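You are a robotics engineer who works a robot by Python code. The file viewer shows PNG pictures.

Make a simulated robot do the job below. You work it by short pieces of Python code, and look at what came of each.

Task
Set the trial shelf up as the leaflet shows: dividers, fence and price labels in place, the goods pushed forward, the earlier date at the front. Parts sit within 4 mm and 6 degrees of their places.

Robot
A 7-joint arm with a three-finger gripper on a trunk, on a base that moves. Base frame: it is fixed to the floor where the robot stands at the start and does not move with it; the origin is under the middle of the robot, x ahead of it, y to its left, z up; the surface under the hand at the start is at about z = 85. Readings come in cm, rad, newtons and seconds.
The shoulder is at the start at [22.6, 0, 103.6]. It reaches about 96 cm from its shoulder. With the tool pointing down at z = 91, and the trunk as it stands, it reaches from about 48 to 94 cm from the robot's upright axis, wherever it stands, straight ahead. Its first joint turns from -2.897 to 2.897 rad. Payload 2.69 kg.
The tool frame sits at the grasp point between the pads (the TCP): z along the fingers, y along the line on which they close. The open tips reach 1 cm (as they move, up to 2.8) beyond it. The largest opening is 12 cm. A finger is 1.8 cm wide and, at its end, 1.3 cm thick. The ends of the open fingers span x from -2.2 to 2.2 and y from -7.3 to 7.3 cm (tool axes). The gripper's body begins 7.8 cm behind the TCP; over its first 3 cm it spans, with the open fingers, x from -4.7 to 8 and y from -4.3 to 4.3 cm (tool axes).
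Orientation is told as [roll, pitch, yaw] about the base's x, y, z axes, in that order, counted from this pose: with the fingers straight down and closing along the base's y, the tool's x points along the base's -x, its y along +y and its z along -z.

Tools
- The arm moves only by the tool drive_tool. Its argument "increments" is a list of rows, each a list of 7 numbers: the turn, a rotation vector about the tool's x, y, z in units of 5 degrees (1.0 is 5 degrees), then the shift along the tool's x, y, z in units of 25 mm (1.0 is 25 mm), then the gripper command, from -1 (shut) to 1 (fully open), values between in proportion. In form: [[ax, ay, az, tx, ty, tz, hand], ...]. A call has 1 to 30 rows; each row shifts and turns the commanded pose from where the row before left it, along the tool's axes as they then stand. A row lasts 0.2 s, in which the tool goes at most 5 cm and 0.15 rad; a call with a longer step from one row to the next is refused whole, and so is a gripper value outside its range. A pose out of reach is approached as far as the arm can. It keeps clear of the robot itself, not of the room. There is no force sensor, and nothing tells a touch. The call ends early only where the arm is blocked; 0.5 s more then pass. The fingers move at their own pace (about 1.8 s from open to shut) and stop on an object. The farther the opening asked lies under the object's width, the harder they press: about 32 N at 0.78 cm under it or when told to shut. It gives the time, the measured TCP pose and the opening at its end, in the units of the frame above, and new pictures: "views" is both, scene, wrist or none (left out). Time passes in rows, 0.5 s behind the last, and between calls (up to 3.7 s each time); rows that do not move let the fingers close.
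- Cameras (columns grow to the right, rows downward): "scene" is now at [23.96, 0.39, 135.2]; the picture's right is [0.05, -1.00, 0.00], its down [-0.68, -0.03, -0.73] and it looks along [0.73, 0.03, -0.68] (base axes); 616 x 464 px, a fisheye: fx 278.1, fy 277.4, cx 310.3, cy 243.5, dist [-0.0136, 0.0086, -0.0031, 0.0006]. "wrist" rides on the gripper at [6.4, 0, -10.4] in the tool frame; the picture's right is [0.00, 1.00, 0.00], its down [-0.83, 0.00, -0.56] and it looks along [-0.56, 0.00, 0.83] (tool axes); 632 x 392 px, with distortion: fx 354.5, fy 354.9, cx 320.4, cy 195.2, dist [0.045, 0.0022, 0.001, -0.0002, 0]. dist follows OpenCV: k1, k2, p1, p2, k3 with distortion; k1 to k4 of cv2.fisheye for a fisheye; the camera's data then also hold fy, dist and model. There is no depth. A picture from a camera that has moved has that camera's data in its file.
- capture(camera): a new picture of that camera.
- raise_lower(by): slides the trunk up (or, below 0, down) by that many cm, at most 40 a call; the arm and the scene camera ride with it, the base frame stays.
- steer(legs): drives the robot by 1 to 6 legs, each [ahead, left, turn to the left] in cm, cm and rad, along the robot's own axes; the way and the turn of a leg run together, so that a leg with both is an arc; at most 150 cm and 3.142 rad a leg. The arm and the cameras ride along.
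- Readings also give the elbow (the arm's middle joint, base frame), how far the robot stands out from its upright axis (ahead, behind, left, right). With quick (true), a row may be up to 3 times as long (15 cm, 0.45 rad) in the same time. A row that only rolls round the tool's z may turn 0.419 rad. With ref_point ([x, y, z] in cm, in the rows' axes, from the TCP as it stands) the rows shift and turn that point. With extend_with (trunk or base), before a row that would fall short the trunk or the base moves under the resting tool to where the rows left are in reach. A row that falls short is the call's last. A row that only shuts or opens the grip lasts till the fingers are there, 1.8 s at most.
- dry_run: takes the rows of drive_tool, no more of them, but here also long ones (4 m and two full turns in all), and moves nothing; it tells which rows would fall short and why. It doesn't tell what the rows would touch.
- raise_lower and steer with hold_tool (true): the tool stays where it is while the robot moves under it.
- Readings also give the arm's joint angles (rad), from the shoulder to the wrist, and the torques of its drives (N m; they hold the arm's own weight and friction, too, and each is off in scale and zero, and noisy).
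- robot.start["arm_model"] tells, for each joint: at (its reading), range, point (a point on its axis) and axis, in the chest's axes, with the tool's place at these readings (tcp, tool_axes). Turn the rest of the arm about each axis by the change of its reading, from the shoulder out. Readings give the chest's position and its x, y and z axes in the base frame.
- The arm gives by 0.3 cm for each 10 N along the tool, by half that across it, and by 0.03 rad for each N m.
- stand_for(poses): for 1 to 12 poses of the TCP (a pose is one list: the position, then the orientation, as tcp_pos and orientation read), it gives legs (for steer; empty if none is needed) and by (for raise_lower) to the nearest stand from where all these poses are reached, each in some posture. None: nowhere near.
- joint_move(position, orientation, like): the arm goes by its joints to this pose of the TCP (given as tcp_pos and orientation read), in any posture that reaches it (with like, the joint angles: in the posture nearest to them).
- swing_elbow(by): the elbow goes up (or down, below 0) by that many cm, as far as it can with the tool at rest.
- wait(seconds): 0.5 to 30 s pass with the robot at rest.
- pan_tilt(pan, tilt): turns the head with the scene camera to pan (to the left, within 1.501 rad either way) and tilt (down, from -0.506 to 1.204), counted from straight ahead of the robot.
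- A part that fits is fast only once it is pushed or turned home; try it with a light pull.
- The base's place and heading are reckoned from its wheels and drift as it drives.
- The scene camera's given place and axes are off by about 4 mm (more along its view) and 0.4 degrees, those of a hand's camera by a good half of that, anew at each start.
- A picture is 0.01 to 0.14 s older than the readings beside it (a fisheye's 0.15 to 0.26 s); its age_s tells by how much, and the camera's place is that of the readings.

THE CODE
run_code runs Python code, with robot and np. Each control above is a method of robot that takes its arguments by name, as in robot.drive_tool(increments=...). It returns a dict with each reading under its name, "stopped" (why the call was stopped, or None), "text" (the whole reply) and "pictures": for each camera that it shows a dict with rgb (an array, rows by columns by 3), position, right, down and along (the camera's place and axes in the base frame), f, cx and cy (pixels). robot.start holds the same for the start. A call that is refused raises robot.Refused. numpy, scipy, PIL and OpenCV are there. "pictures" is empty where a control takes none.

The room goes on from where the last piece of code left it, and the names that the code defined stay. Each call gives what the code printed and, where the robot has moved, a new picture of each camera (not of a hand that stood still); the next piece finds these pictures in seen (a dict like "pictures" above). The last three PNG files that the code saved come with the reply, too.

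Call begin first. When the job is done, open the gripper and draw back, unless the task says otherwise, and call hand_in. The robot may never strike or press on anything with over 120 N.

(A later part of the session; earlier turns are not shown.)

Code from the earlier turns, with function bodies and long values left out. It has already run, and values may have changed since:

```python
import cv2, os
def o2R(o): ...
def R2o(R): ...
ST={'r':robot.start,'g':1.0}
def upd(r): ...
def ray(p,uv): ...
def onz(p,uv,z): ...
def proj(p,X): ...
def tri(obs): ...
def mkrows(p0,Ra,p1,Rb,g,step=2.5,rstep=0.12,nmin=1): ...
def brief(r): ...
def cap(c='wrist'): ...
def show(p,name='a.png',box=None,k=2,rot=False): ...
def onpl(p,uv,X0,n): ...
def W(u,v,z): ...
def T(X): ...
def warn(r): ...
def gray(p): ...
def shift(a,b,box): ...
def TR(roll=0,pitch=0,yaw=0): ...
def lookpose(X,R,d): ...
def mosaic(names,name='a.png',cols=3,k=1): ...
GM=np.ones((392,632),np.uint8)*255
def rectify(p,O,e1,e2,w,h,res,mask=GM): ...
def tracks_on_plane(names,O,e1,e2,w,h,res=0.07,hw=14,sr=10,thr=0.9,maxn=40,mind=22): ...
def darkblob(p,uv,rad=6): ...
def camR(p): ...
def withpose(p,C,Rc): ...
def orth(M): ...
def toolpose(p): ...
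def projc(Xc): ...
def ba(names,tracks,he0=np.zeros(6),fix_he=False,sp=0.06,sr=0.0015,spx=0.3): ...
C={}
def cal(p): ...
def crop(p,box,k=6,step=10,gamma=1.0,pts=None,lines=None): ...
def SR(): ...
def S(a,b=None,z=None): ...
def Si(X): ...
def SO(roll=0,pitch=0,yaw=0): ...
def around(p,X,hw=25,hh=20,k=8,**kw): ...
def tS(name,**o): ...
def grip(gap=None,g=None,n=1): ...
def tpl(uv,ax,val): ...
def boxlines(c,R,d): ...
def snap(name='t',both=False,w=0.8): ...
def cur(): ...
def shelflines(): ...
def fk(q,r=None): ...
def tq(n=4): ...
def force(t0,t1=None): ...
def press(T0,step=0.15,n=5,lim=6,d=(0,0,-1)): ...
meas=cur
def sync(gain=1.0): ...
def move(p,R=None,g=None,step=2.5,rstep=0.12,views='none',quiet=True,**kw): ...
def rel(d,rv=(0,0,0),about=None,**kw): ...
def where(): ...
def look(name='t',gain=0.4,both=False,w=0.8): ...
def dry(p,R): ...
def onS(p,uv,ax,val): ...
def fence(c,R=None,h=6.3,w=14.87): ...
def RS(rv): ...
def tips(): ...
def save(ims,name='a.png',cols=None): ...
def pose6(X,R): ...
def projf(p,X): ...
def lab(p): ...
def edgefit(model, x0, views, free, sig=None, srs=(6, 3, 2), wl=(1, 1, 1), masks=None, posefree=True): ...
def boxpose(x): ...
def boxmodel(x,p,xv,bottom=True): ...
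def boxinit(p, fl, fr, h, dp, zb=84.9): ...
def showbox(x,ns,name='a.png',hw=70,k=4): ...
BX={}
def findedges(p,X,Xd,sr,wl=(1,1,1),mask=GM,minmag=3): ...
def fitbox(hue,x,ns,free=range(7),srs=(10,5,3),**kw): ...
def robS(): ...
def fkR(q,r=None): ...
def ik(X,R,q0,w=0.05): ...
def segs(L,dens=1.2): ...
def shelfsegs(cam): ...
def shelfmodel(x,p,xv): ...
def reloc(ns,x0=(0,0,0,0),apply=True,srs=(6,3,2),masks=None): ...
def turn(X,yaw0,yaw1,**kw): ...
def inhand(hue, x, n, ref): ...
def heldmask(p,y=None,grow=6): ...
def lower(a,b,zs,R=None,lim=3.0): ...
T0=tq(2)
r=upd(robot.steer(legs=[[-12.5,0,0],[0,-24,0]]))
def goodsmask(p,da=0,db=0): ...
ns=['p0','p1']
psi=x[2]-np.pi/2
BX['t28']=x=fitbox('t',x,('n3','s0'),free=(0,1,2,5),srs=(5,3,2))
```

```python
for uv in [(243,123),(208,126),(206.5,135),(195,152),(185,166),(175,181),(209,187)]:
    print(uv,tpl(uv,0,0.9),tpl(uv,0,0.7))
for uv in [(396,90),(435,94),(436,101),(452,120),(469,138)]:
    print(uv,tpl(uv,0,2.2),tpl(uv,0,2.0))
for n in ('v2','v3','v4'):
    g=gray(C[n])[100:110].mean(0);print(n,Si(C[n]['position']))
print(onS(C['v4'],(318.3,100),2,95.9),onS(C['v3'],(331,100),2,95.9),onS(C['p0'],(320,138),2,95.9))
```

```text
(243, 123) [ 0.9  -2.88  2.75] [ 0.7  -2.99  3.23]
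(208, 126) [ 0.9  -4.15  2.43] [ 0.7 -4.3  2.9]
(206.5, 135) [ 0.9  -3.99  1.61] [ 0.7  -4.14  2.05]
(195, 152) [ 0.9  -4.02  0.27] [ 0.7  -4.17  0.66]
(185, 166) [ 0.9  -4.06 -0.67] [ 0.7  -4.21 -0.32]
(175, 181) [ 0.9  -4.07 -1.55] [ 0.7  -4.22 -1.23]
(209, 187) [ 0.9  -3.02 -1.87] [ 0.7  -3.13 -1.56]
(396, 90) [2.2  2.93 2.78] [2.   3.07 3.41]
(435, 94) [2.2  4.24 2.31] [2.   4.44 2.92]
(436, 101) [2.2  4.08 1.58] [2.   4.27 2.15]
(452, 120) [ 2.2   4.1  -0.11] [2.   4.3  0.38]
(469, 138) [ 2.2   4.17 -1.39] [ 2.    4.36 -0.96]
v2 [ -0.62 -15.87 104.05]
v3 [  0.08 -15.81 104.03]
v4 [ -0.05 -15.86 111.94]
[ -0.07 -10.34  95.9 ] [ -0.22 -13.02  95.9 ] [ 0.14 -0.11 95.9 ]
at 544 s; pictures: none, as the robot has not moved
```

```python
psi=x[2]-np.pi/2;x[5]=7.15
move(S(x[0],x[1],93.0),SO(0,0,psi),step=0.8);look('s1')
grip(4.5);grip(3.35);look('s2',0);HZ=meas()[0][2]-84.95;print(HZ)
rel((0,0,2),step=0.5);rel((0,0,14.5),step=1.5);look('s3')
move(S(9.4,20,109.5),SO(0,0,-np.pi/2))
move(S(9.4,-9.0,109.5),SO(0,0,-np.pi/2));look('t',both=True)
y=inhand('t',x,'t','s2');c,R,D=boxpose(y);print(y,ST['r']['joint angles'])
save(crop(C['t'],(0,0,632,392),3,20,0.8,lines=shelflines()+[(l,(0,255,0)) for l in boxlines(c,R,D)]))
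```

```text
S pos [-4.21 46.25 93.07] rpy mrad [    1.87    -0.65 -2087.14] cmd err [-0.15  0.04  0.07] [-1.49 -1.3   0.84] gap 5.67
gap 4.49 tcp [-4.15 46.32 93.01]
gap 3.98 tcp [-4.14 46.31 93.02]
S pos [-4.19 46.25 93.08] rpy mrad [    1.89    -0.63 -2087.2 ] cmd err [-0.07  0.01  0.05] [-0.89 -0.81  0.44] gap 3.98
8.130690104874034
S pos [ -4.02  46.36 109.59] rpy mrad [    2.02     0.14 -2086.37] cmd err [0.1  0.13 0.06] [-0.28 -1.3   1.27] gap 3.98
S pos [  9.53  -9.07 109.38] rpy mrad [    2.31    -0.6  -1565.74] cmd err [ 0.13 -0.07 -0.12] [-0.59 -2.31  5.05] gap 3.98
[  9.66  -9.03   0.     4.     8.1    7.15 101.25] [1.278, 1.936, -1.18, 1.491, -1.21, 1.96, -1.218]
at 560 s; pictures: scene, wrist, a.png
```

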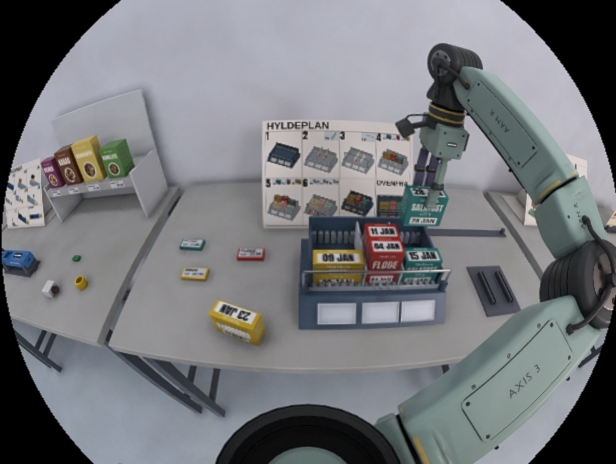

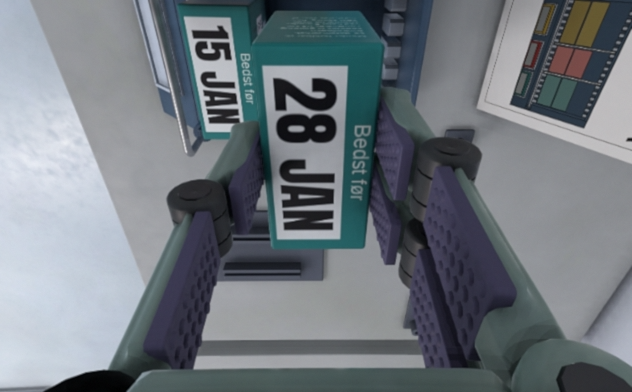

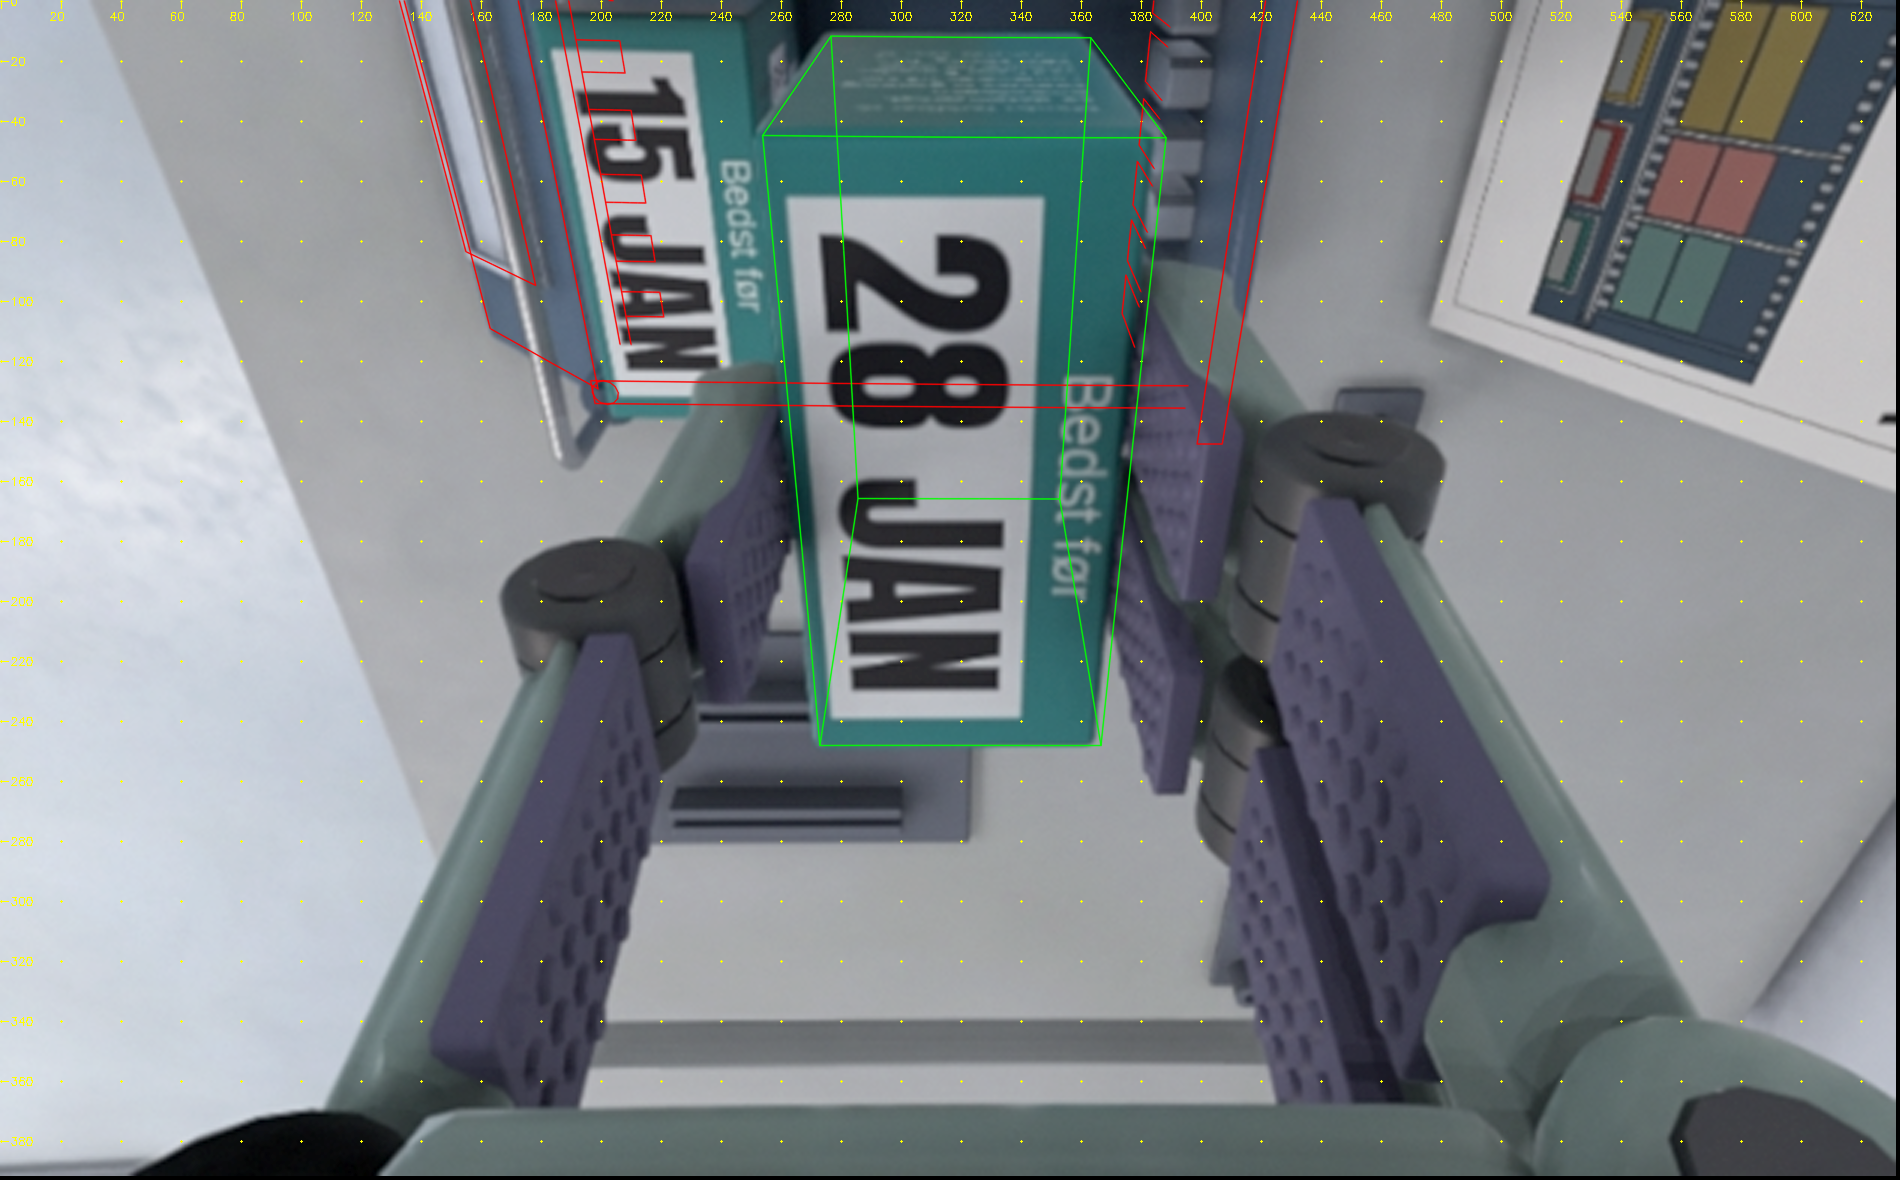

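```python
Rp=SO(0.001,0,-np.pi/2)
move(S(9.4,-9.08,105.2),Rp,step=0.8);look('t');move(S(9.4,-9.08,104.6),Rp);look('t')
T0=lower(9.4,-9.08,(103.6,102.7,100.5,99.5,98.3),Rp)
press(T0,0.15,5,1.5)
save(crop(C['t'],(100,0,540,300),3,20,0.8))
```

```text
S pos [  9.29  -9.1  105.16] rpy mrad [    2.81    -0.01 -1565.9 ] cmd err [-0.11 -0.02 -0.04] [-0.01 -1.81  4.9 ] gap 3.98
S pos [  9.4   -9.08 104.5 ] rpy mrad [   -2.48    -0.15 -1571.95] cmd err [ 0.  -0.  -0.1] [-0.15  3.48 -1.16] gap 3.98
S pos [  9.43  -9.13 103.69] rpy mrad [   -2.42    -0.04 -1571.58] cmd err [ 0.03 -0.05  0.09] [-0.04  3.42 -0.78] gap 3.98
force on tool (S axes) N [-0.18 -0.13 -0.03] torque [-0.01 -0.03 -0.02]
S pos [  9.43  -9.15 102.7 ] rpy mrad [   -2.52    -0.58 -1571.62] cmd err [ 0.03 -0.07 -0.  ] [-0.58  3.52 -0.82] gap 3.98
force on tool (S axes) N [ 0.55 -0.07 -0.29] torque [ 0.04  0.12 -0.  ]
S pos [  9.49  -9.12 100.52] rpy mrad [   -2.58    -1.21 -1571.74] cmd err [ 0.09 -0.04  0.02] [-1.21  3.58 -0.95] gap 3.98
force on tool (S axes) N [ 0.2  -0.27 -0.26] torque [ 0.02  0.06 -0.01]
S pos [ 9.47 -9.15 99.53] rpy mrad [   -2.      -0.21 -1572.28] cmd err [ 0.07 -0.07  0.03] [-0.21  3.   -1.49] gap 3.98
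force on tool (S axes) N [ 0.41 -0.05 -0.03] torque [0.05 0.08 0.01]
S pos [ 9.42 -9.01 98.33] rpy mrad [   -2.83    -0.28 -1572.14] cmd err [0.02 0.07 0.03] [-0.27  3.83 -1.34] gap 3.98
force on tool (S axes) N [ 0.03 -0.15 -0.06] torque [0.   0.01 0.01]
S pos [ 9.36 -9.11 98.18] rpy mrad [   -2.38    -0.6  -1571.91] cmd err [-0.04 -0.03  0.03] [-0.6   3.38 -1.12] gap 3.98
force on tool (S axes) N [ 0.72 -0.06  0.55] torque [-0.05  0.24 -0.03]
S pos [ 9.36 -9.04 98.06] rpy mrad [   -2.25    -0.8  -1571.96] cmd err [-0.04  0.04  0.06] [-0.8   3.25 -1.16] gap 3.98
force on tool (S axes) N [0.59 0.15 0.49] torque [-0.1   0.24 -0.06]
S pos [ 9.41 -9.11 97.98] rpy mrad [    1.29     0.54 -1571.87] cmd err [ 0.01 -0.03  0.13] [ 0.54 -0.29 -1.07] gap 3.98
force on tool (S axes) N [-0.19  0.21  4.22] torque [ 0.08 -0.04  0.01]
at 575 s; pictures: scene, wrist, a.png
```

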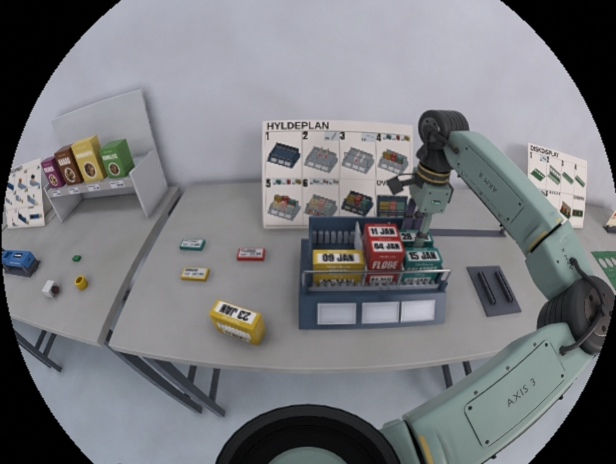

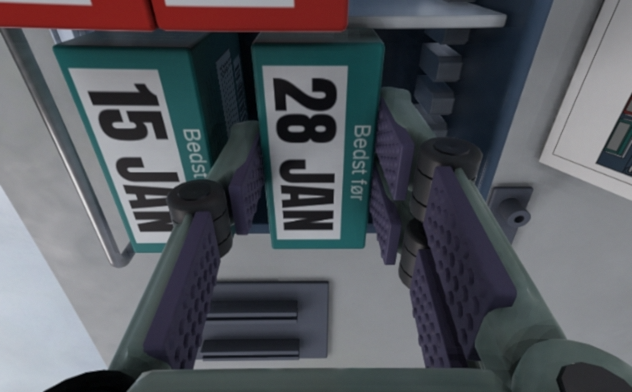

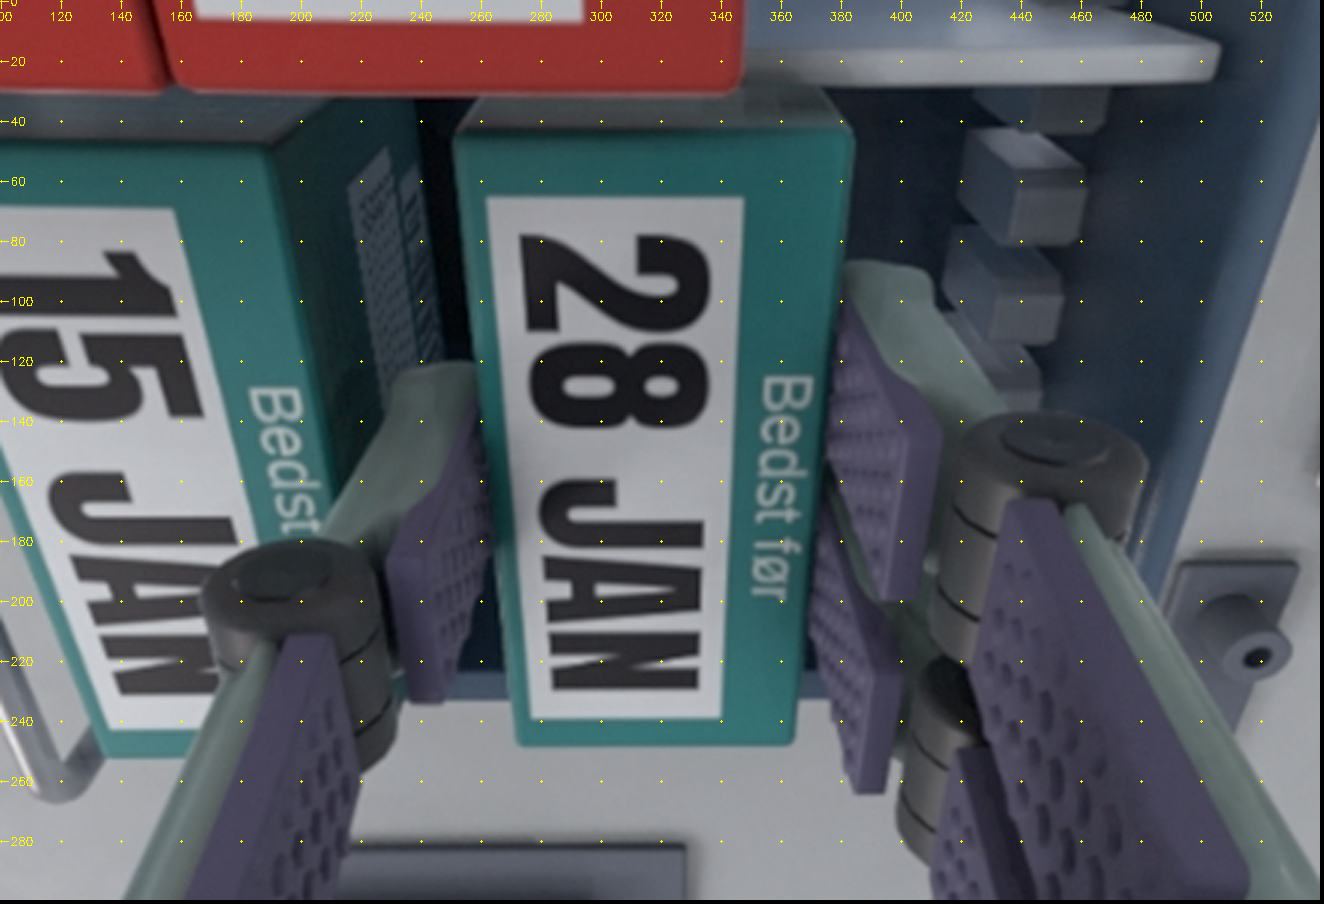

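```python
rel((0,0,0.1));grip(4.45);rel((0,0,4),step=0.5);grip(0)
move(S(13.05,-9.0,100.8),SO(0,0,-np.pi/2),step=1.0);look('v0')
print(onS(C['v0'],(280,20),2,97.1))
T0=lower(13.05,-9.0,(99,97.5,96.0))
look('v1',0);T0=tq(2)
move(S(11.4,-9.0,96.0),step=0.2);look('v2',0);force(T0)
save([crop(C[n],(40,0,400,330),2.5,20,0.8) for n in ('v1','v2')])
```

```text
gap 4.49 tcp [ 9.58 -9.03 97.91]
gap 0.0 tcp [  9.5   -9.08 102.01]
S pos [ 13.08  -9.01 100.81] rpy mrad [    0.43    -0.83 -1572.65] cmd err [ 0.03 -0.01  0.01] [-0.83 -0.42 -1.85] gap 0.0
[11.78 -4.64 97.1 ]
S pos [13.   -8.96 99.03] rpy mrad [   -0.69     0.48 -1573.05] cmd err [-0.05  0.04  0.03] [ 0.81  0.86 -1.51] gap 0.0
force on tool (S axes) N [ 0.02  0.03 -0.29] torque [-0.02 -0.02 -0.01]
S pos [13.   -8.96 97.48] rpy mrad [    0.15    -0.05 -1572.47] cmd err [-0.05  0.04 -0.02] [ 0.28  0.02 -0.93] gap 0.0
force on tool (S axes) N [ 0.31 -0.3  -0.24] torque [ 0.05  0.11 -0.  ]
S pos [13.08 -8.99 95.82] rpy mrad [    0.25     0.45 -1572.65] cmd err [ 0.03  0.01 -0.18] [ 0.78 -0.08 -1.12] gap 0.0
force on tool (S axes) N [ 0.36 -0.25  0.64] torque [-0.08  0.13 -0.03]
S pos [13.09 -8.99 95.82] rpy mrad [    0.25     0.45 -1572.65] cmd err [ 0.04  0.01 -0.18] [ 0.78 -0.08 -1.12] gap 0.0
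S pos [11.39 -8.99 96.09] rpy mrad [   -0.32    -0.05 -1572.43] cmd err [-0.01  0.01  0.09] [ 0.28  0.49 -0.89] gap 0.0
force on tool (S axes) N [-0.05  0.37  0.62] torque [-0.15 -0.14 -0.01]
at 592 s; pictures: scene, wrist, a.png
```

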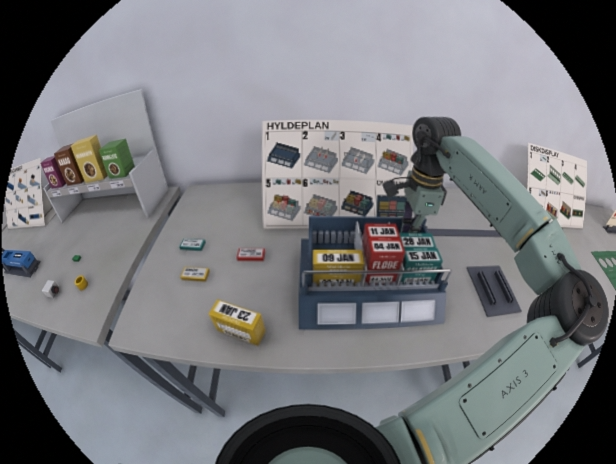

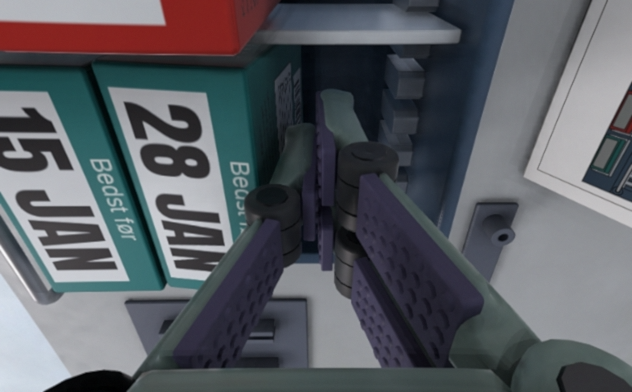

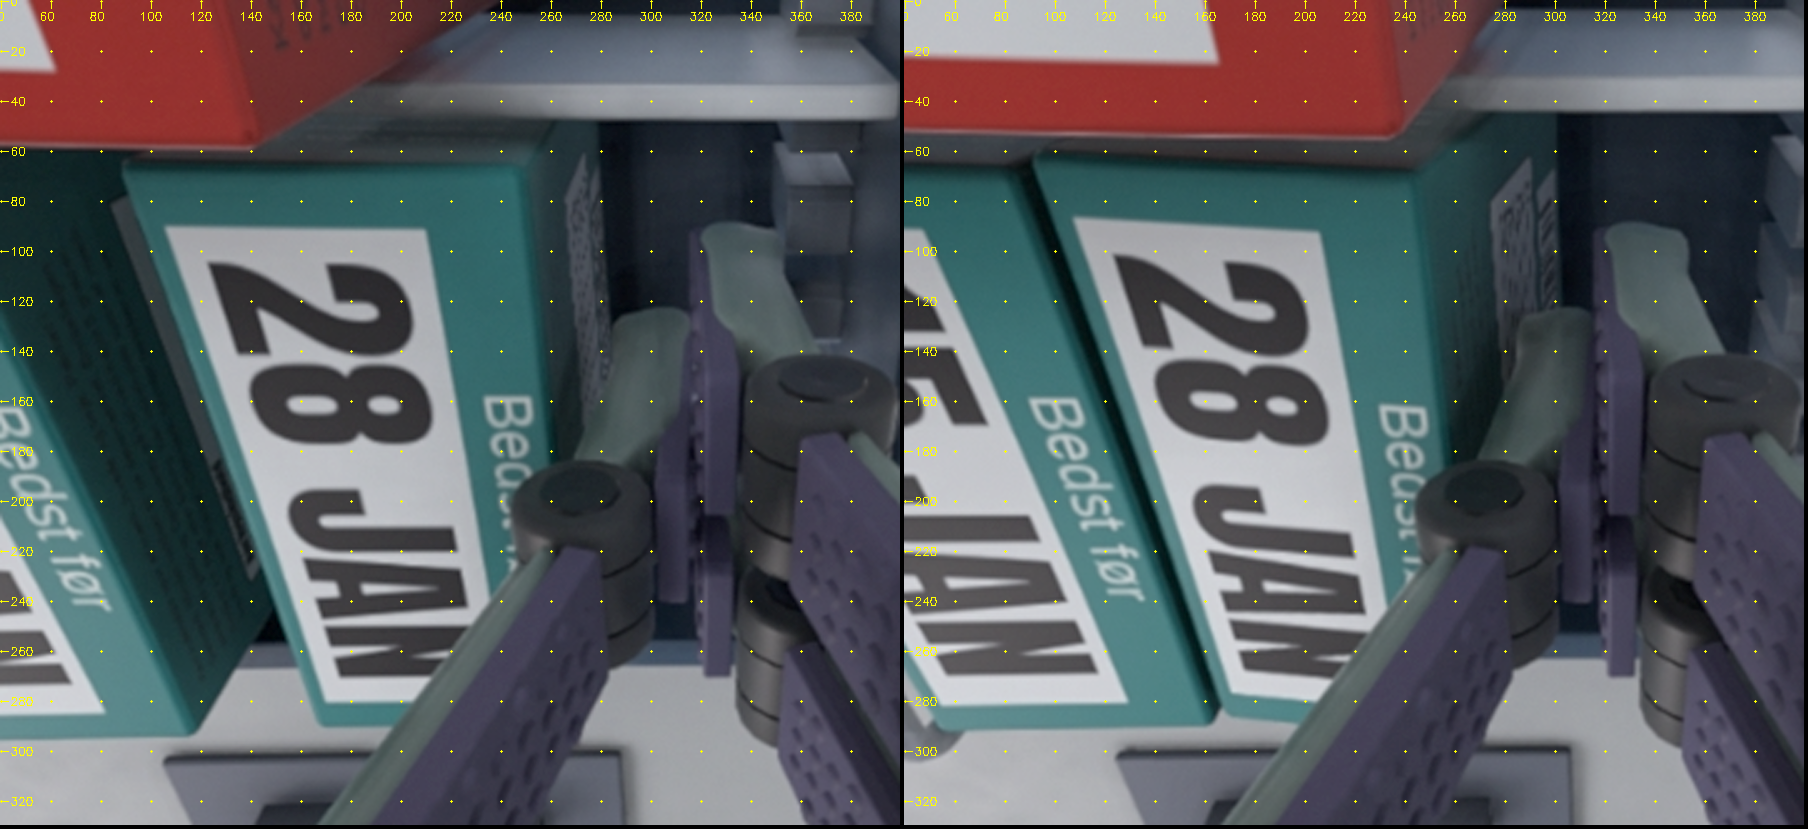

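```python
move(S(12.6,-9.0,96.0),step=0.1);look('v3',0)
rel((0,0,6),step=0.6);grip(12)
move(S(5.3,-9.0,101.5),step=1.2);look('v4')
yy=fitbox('t',np.array([8.65,-9,0,4.0,8.1,7.15,89.9]),('v3',),free=(0,1,2),srs=(5,3,2))
c,R,D=boxpose(yy)
save([crop(C['v3'],(40,0,400,330),2.5,20,0.8,lines=boxlines(c,R,D))],'a.png')
save([crop(C['v4'],(100,0,560,330),4,20,0.8,lines=boxlines(c,R,D)+fence(S(0,0,95.9)))],'b.png')
```

```text
S pos [12.57 -9.01 96.03] rpy mrad [   -0.15    -0.41 -1572.07] cmd err [-0.03 -0.01  0.03] [-0.08  0.32 -0.54] gap 0.0
gap 12.0 tcp [ 12.68  -8.93 102.02]
S pos [  5.38  -9.02 101.4 ] rpy mrad [   -0.57    -0.37 -1572.16] cmd err [ 0.08 -0.02 -0.1 ] [-0.04  0.74 -0.63] gap 12.0
fit [8.8, -9.197, 0.001, 4.0, 8.1, 7.15, 89.9] n [14] med [0.3]
at 602 s; pictures: scene, wrist, a.png, b.png
```

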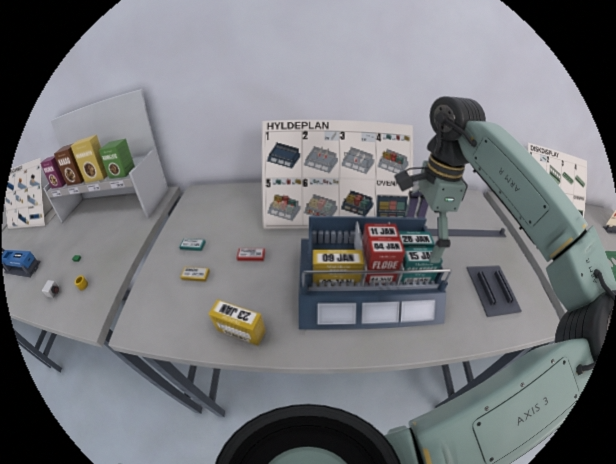

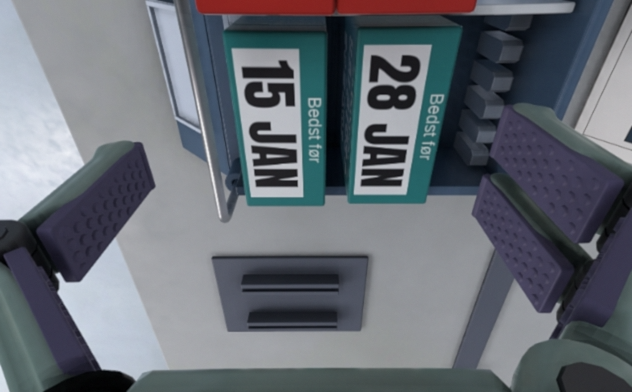

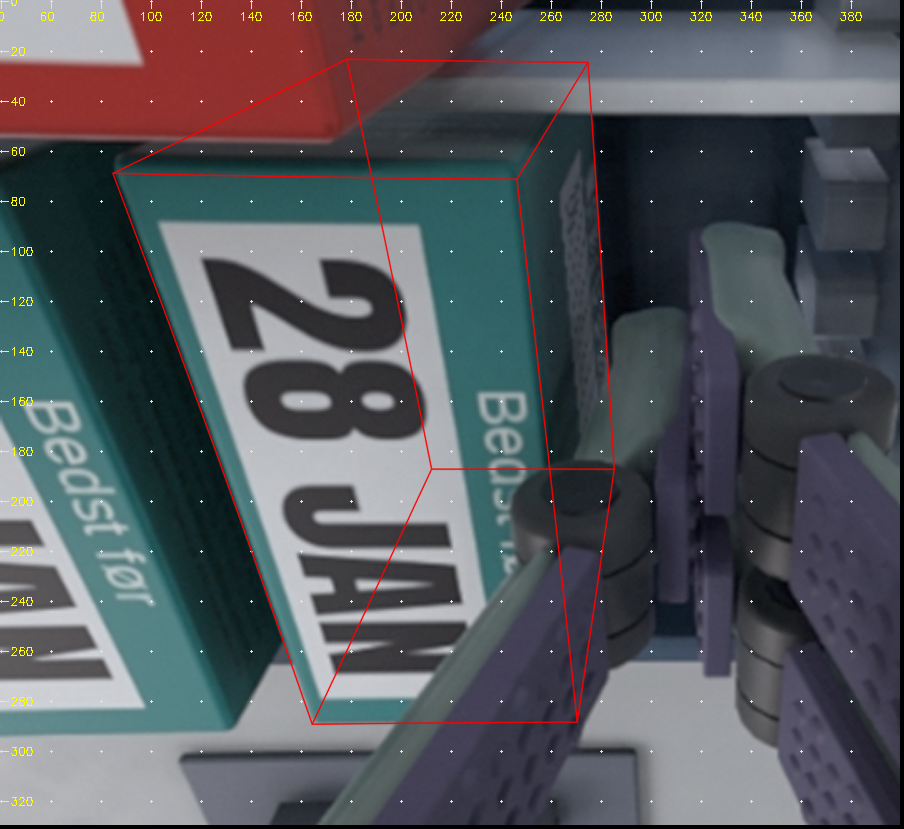

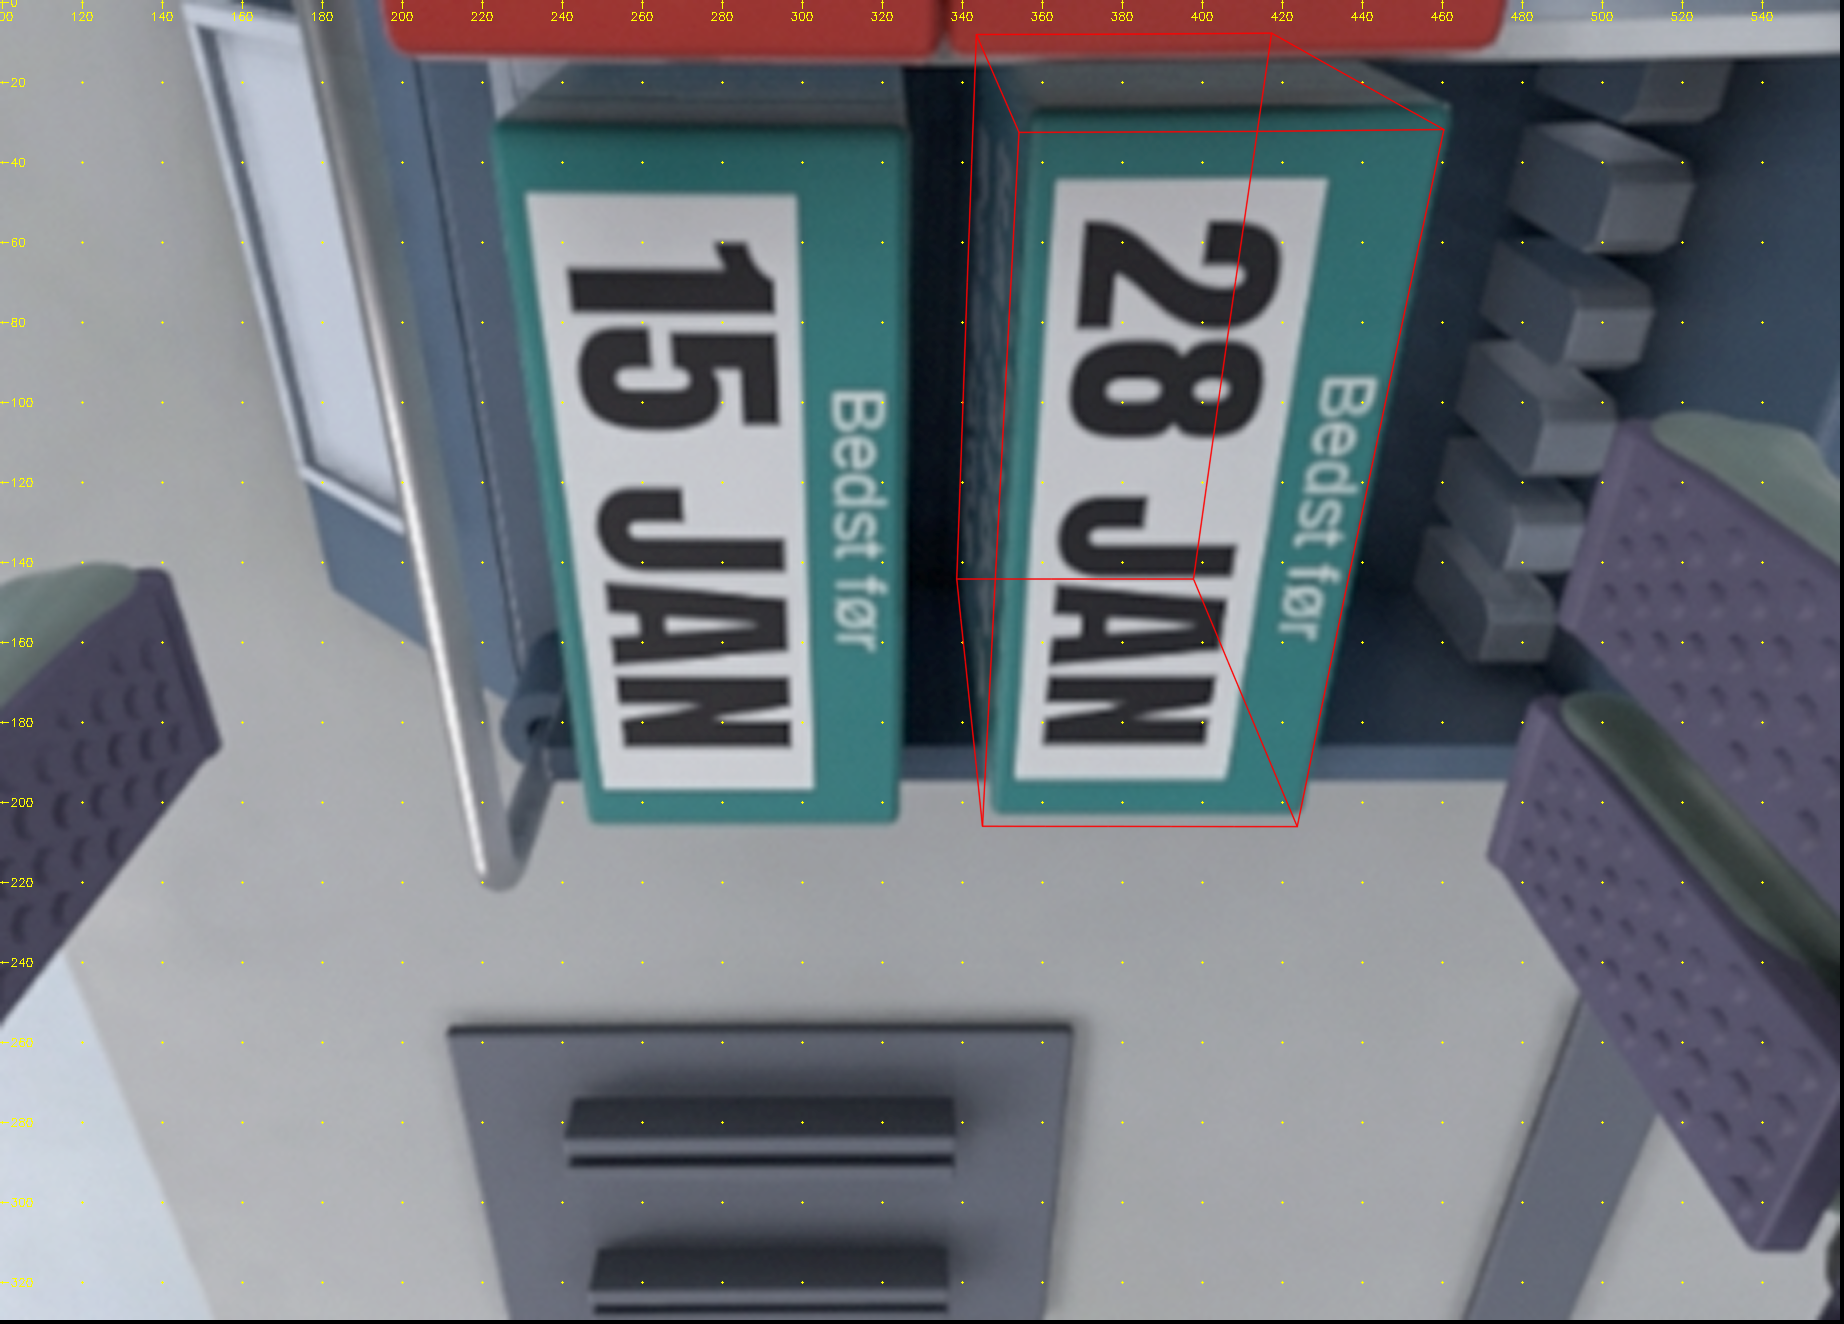

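```python
print('fence',onS(C['v4'],(190,60),2,95.9),onS(C['v4'],(222,210),2,95.9),'back',onS(C['v4'],(461,30),2,97.1),onS(C['v4'],(424,202),2,97.1))
move(S(5.25,-9.0,98.6),step=0.6);look('t')
T0=lower(5.25,-9.0,(97.6,96.5,95,93.7),lim=1.5)
look('v1',0);T0=tq(2)
move(S(4.0,-9.0,93.7),step=0.2);look('v2',0);force(T0)
save([crop(C[n],(0,0,632,392),1.5,20,0.8) for n in ('v1','v2')])
```

```text
fence [-0.01 -6.46 95.9 ] [  0.13 -14.35  95.9 ] back [10.78 -5.07 97.1 ] [ 10.75 -12.95  97.1 ]
S pos [ 5.27 -9.01 98.68] rpy mrad [   -0.14     0.38 -1571.84] cmd err [ 0.02 -0.01  0.08] [ 0.73  0.02 -0.05] gap 12.0
S pos [ 5.16 -9.11 97.69] rpy mrad [   -0.89     0.14 -1571.07] cmd err [-0.09 -0.11  0.09] [0.19 0.76 0.73] gap 12.0
force on tool (S axes) N [ 0.35  0.04 -0.2 ] torque [-0.01  0.05  0.  ]
S pos [ 5.28 -9.   96.59] rpy mrad [   -0.53     0.69 -1571.87] cmd err [ 0.03 -0.    0.09] [ 0.75  0.39 -0.06] gap 12.0
force on tool (S axes) N [ 0.1  -0.5  -0.45] torque [ 0.16 -0.    0.03]
S pos [ 5.31 -8.99 95.08] rpy mrad [   -0.39     0.18 -1572.39] cmd err [0.06 0.01 0.08] [ 0.23  0.26 -0.59] gap 12.0
force on tool (S axes) N [ 0.4  -0.04  0.6 ] torque [-0.12  0.19 -0.06]
S pos [ 5.27 -8.99 93.67] rpy mrad [    0.53     0.59 -1571.38] cmd err [ 0.02  0.01 -0.03] [ 0.64 -0.67  0.42] gap 12.0
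force on tool (S axes) N [ 0.83 -0.3  -0.26] torque [0.16 0.12 0.01]
S pos [ 5.27 -8.99 93.67] rpy mrad [    0.52     0.52 -1571.4 ] cmd err [ 0.02  0.01 -0.03] [ 0.57 -0.65  0.41] gap 12.0
S pos [ 3.93 -9.04 93.76] rpy mrad [    0.12     0.18 -1572.12] cmd err [-0.07 -0.04  0.06] [ 0.23 -0.26 -0.32] gap 12.0
force on tool (S axes) N [-0.06  0.21  0.72] torque [-0.13 -0.04 -0.02]
at 615 s; pictures: scene, wrist, a.png
```

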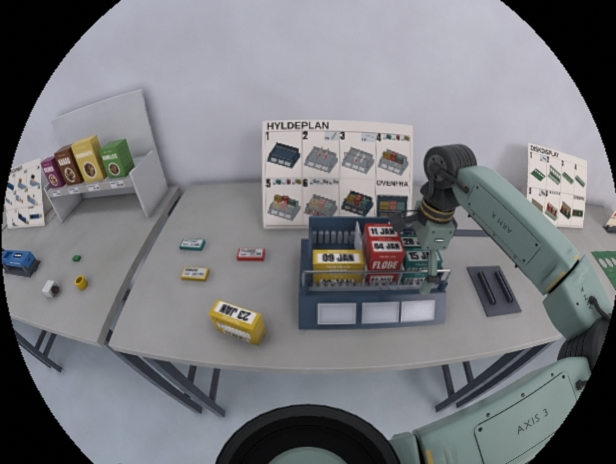

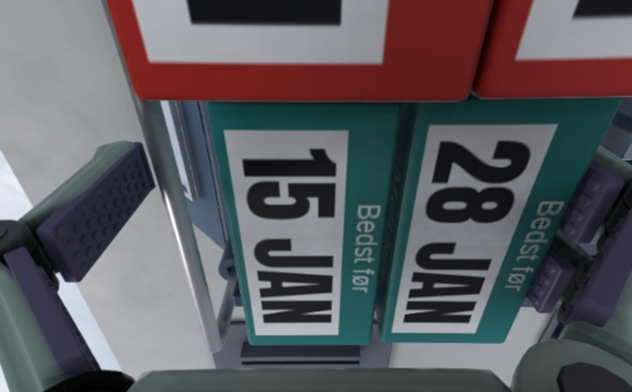

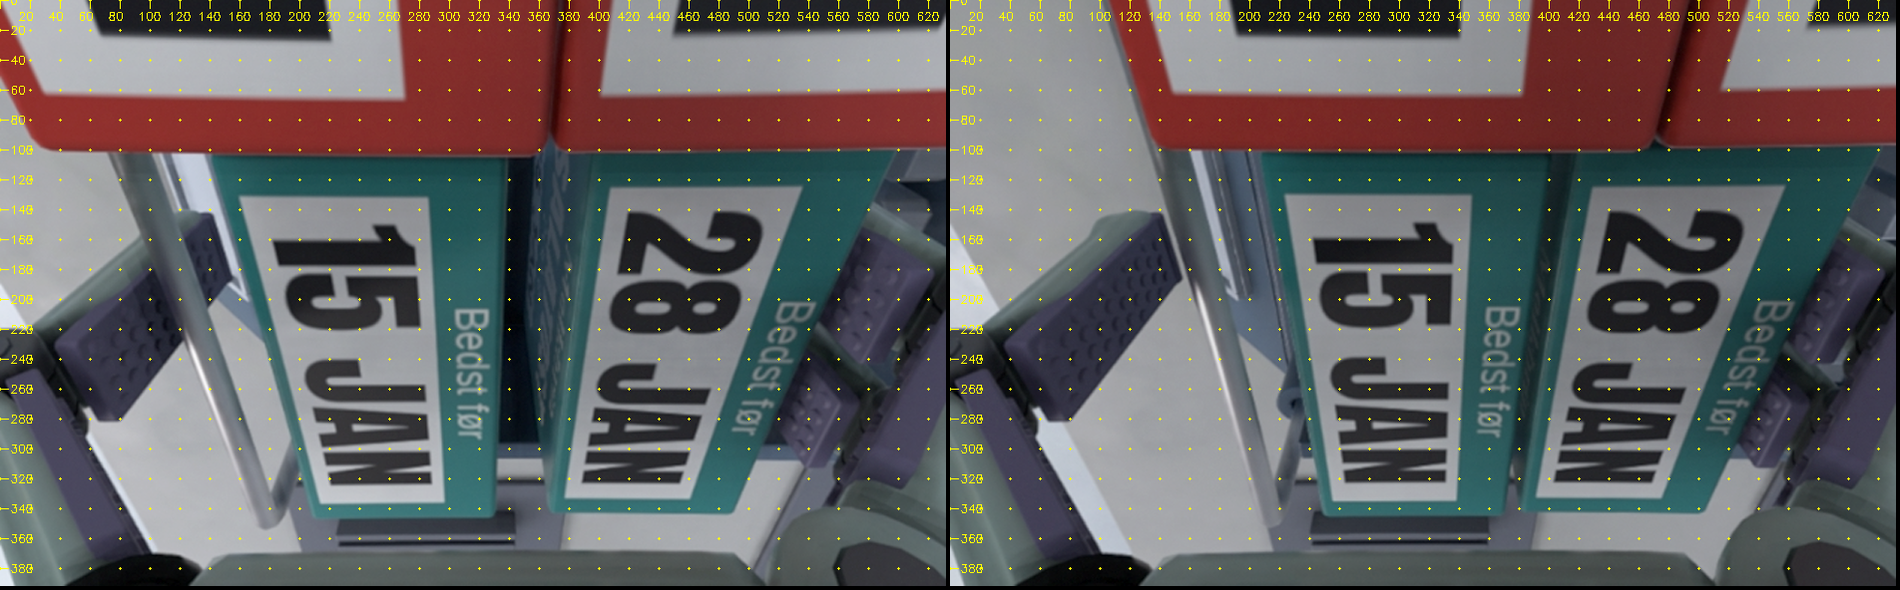

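```python
rel((-0.3,0,0),step=0.12);look('v1',0);force(T0)
rel((-0.12,0,0),step=0.12);look('v2',0);force(T0)
rel((0.7,0,0),step=0.2);look('v3',0)
rel((0,0,8),step=0.8);look('v4')
save([crop(C[n],(300,90,500,370),3,20,0.8) for n in ('v1','v2','v3')])
save([crop(C['v4'],(100,0,560,330),3,20,0.8)],'b.png')
```

```text
S pos [ 3.71 -8.97 93.68] rpy mrad [   -0.7      0.69 -1571.31] cmd err [ 0.01  0.03 -0.02] [0.75 0.56 0.5 ] gap 12.0
force on tool (S axes) N [0.29 0.24 0.71] torque [-0.11 -0.04 -0.02]
S pos [ 3.67 -8.98 93.75] rpy mrad [    0.96     0.35 -1572.43] cmd err [0.09 0.02 0.05] [ 0.4  -1.09 -0.62] gap 12.0
force on tool (S axes) N [ 2.05 -0.11  0.73] torque [-0.18 -0.07 -0.04]
S pos [ 4.22 -9.04 93.71] rpy mrad [   -0.44    -0.37 -1570.91] cmd err [-0.06 -0.04  0.01] [-0.31  0.31  0.9 ] gap 12.0
S pos [  4.27  -9.02 101.74] rpy mrad [   -0.68     0.29 -1571.37] cmd err [-0.01 -0.02  0.04] [0.34 0.54 0.43] gap 12.0
at 623 s; pictures: scene, wrist, a.png, b.png
```

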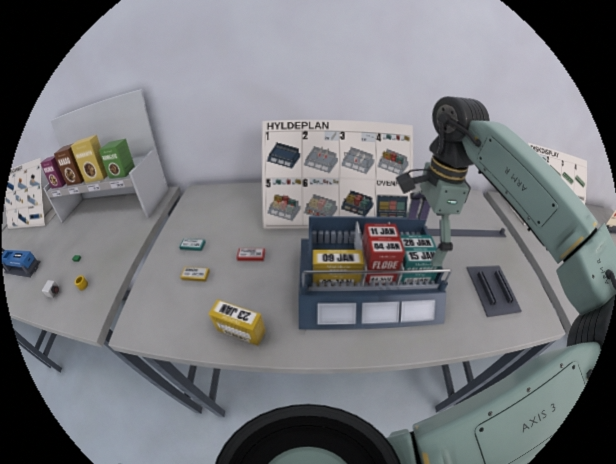

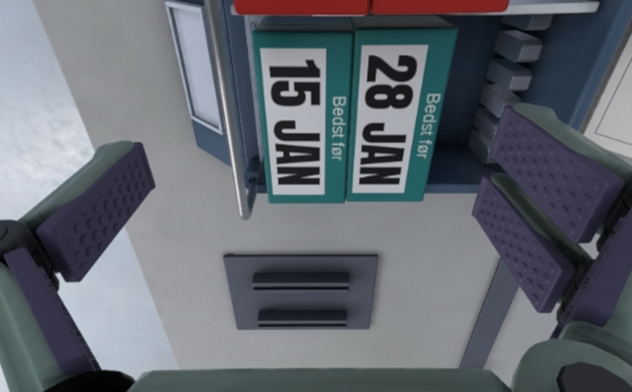

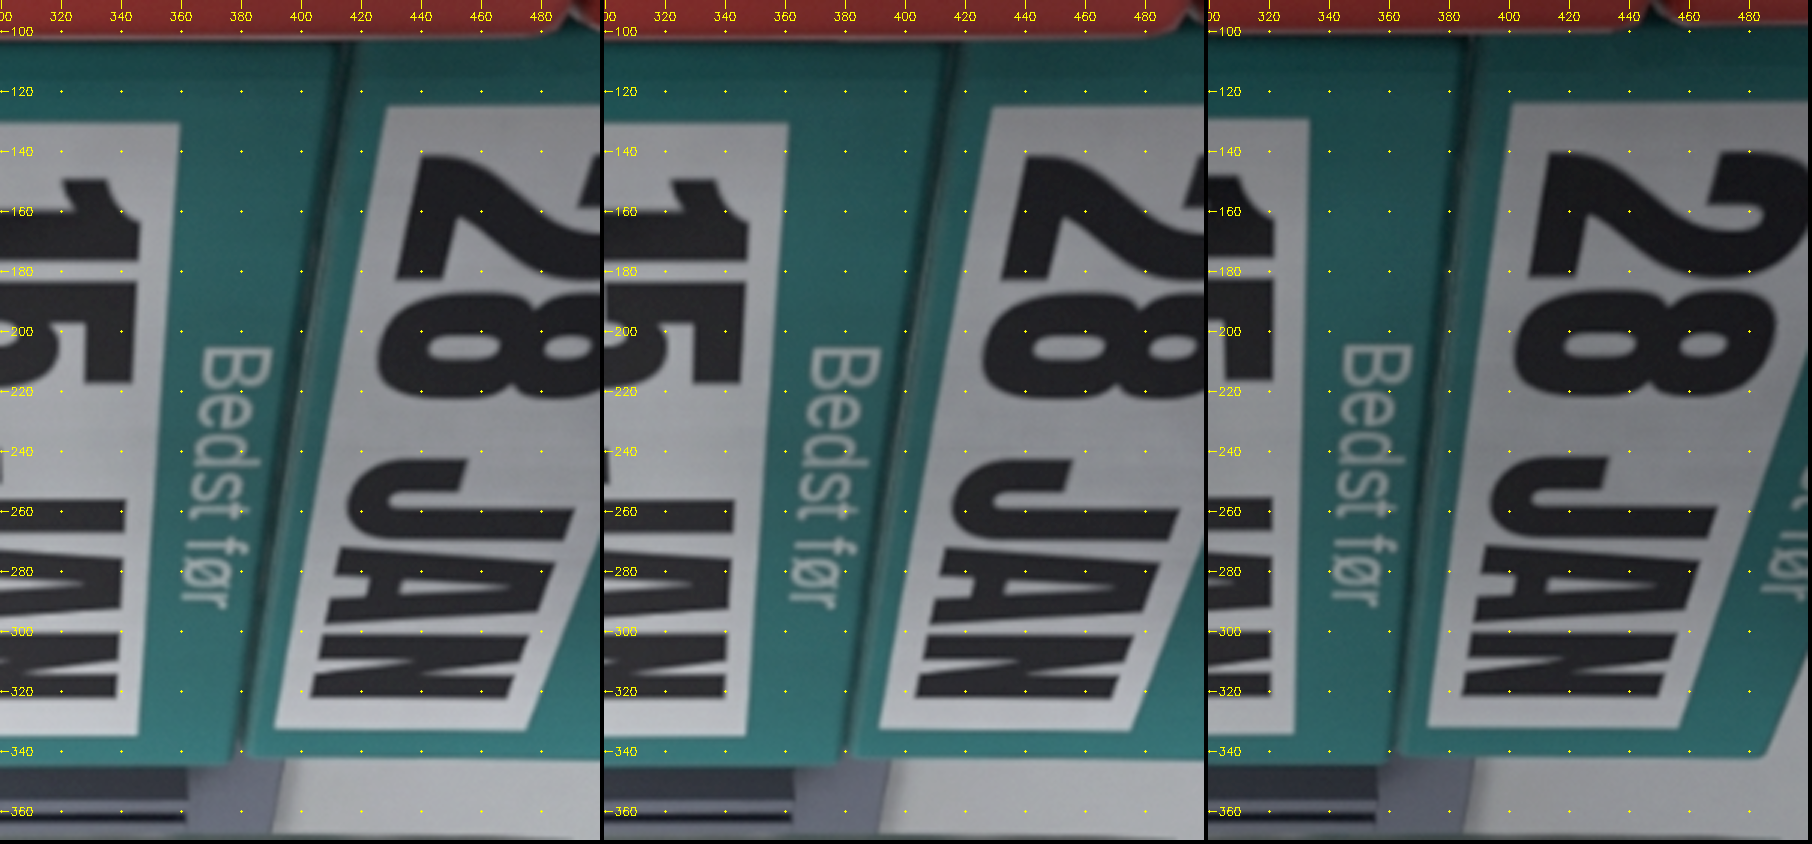

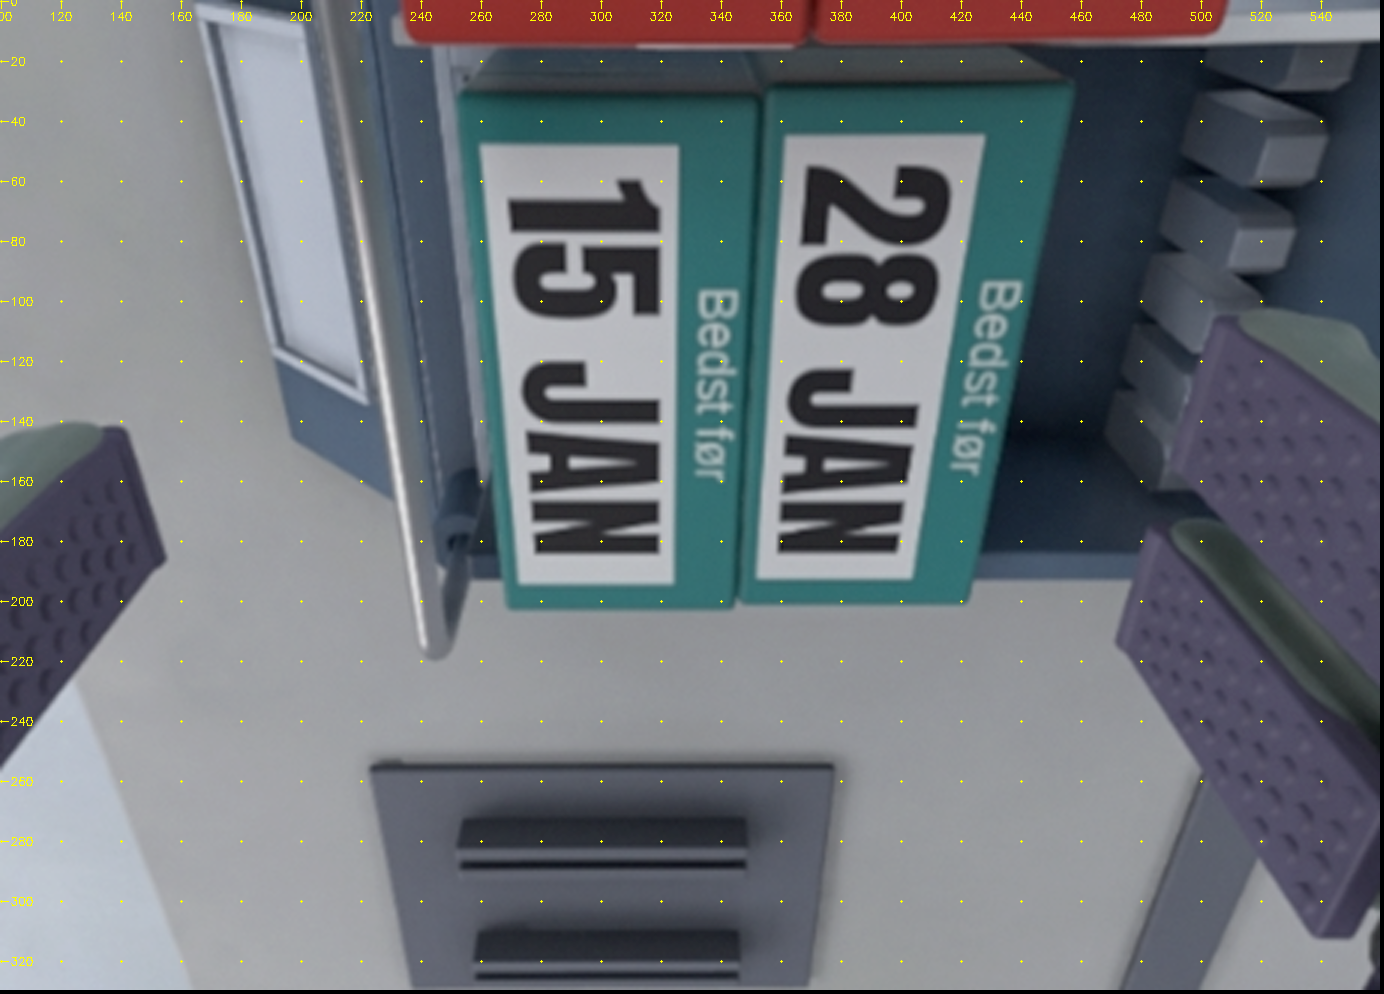

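```python
x=BX['y23'];psi=x[2]+np.pi/2-2*np.pi
move(S(2,-5,107),SO(0,0,-np.pi/2));move(S(-8,26,105),SO(0,0,-1.1));look('n3')
grip(5.5);move(S(x[0],x[1],99),SO(0,0,psi));look('s0');print(ST['r']['joint angles'])
x[3:]=[3.79,9.63,6.8,84.95]
BX['y23']=x=fitbox('y',x,('n3','s0'),free=(0,1,2,5),srs=(5,3,2))
showbox(x,('n3','s0'),'b.png',hw=100,k=3)
```

```text
S pos [ -7.98  26.03 105.01] rpy mrad [    1.96    -0.44 -1101.33] cmd err [0.02 0.03 0.01] [ 0.49 -1.94 -1.33] gap 12.0
gap 5.44 tcp [ -7.97  26.07 104.99]
S pos [-6.75 27.68 99.03] rpy mrad [    1.79     4.42 -1877.99] cmd err [-0.06 -0.04  0.03] [ 3.67 -3.05 -0.42] gap 5.44
[0.805, 1.941, -1.134, 2.271, -1.012, 1.635, 0.302]
fit [-6.642, 27.733, 2.833, 3.79, 9.63, 6.847, 84.95] n [44, 45] med [0.22, 0.05]
at 632 s; pictures: scene, wrist, b.png
```

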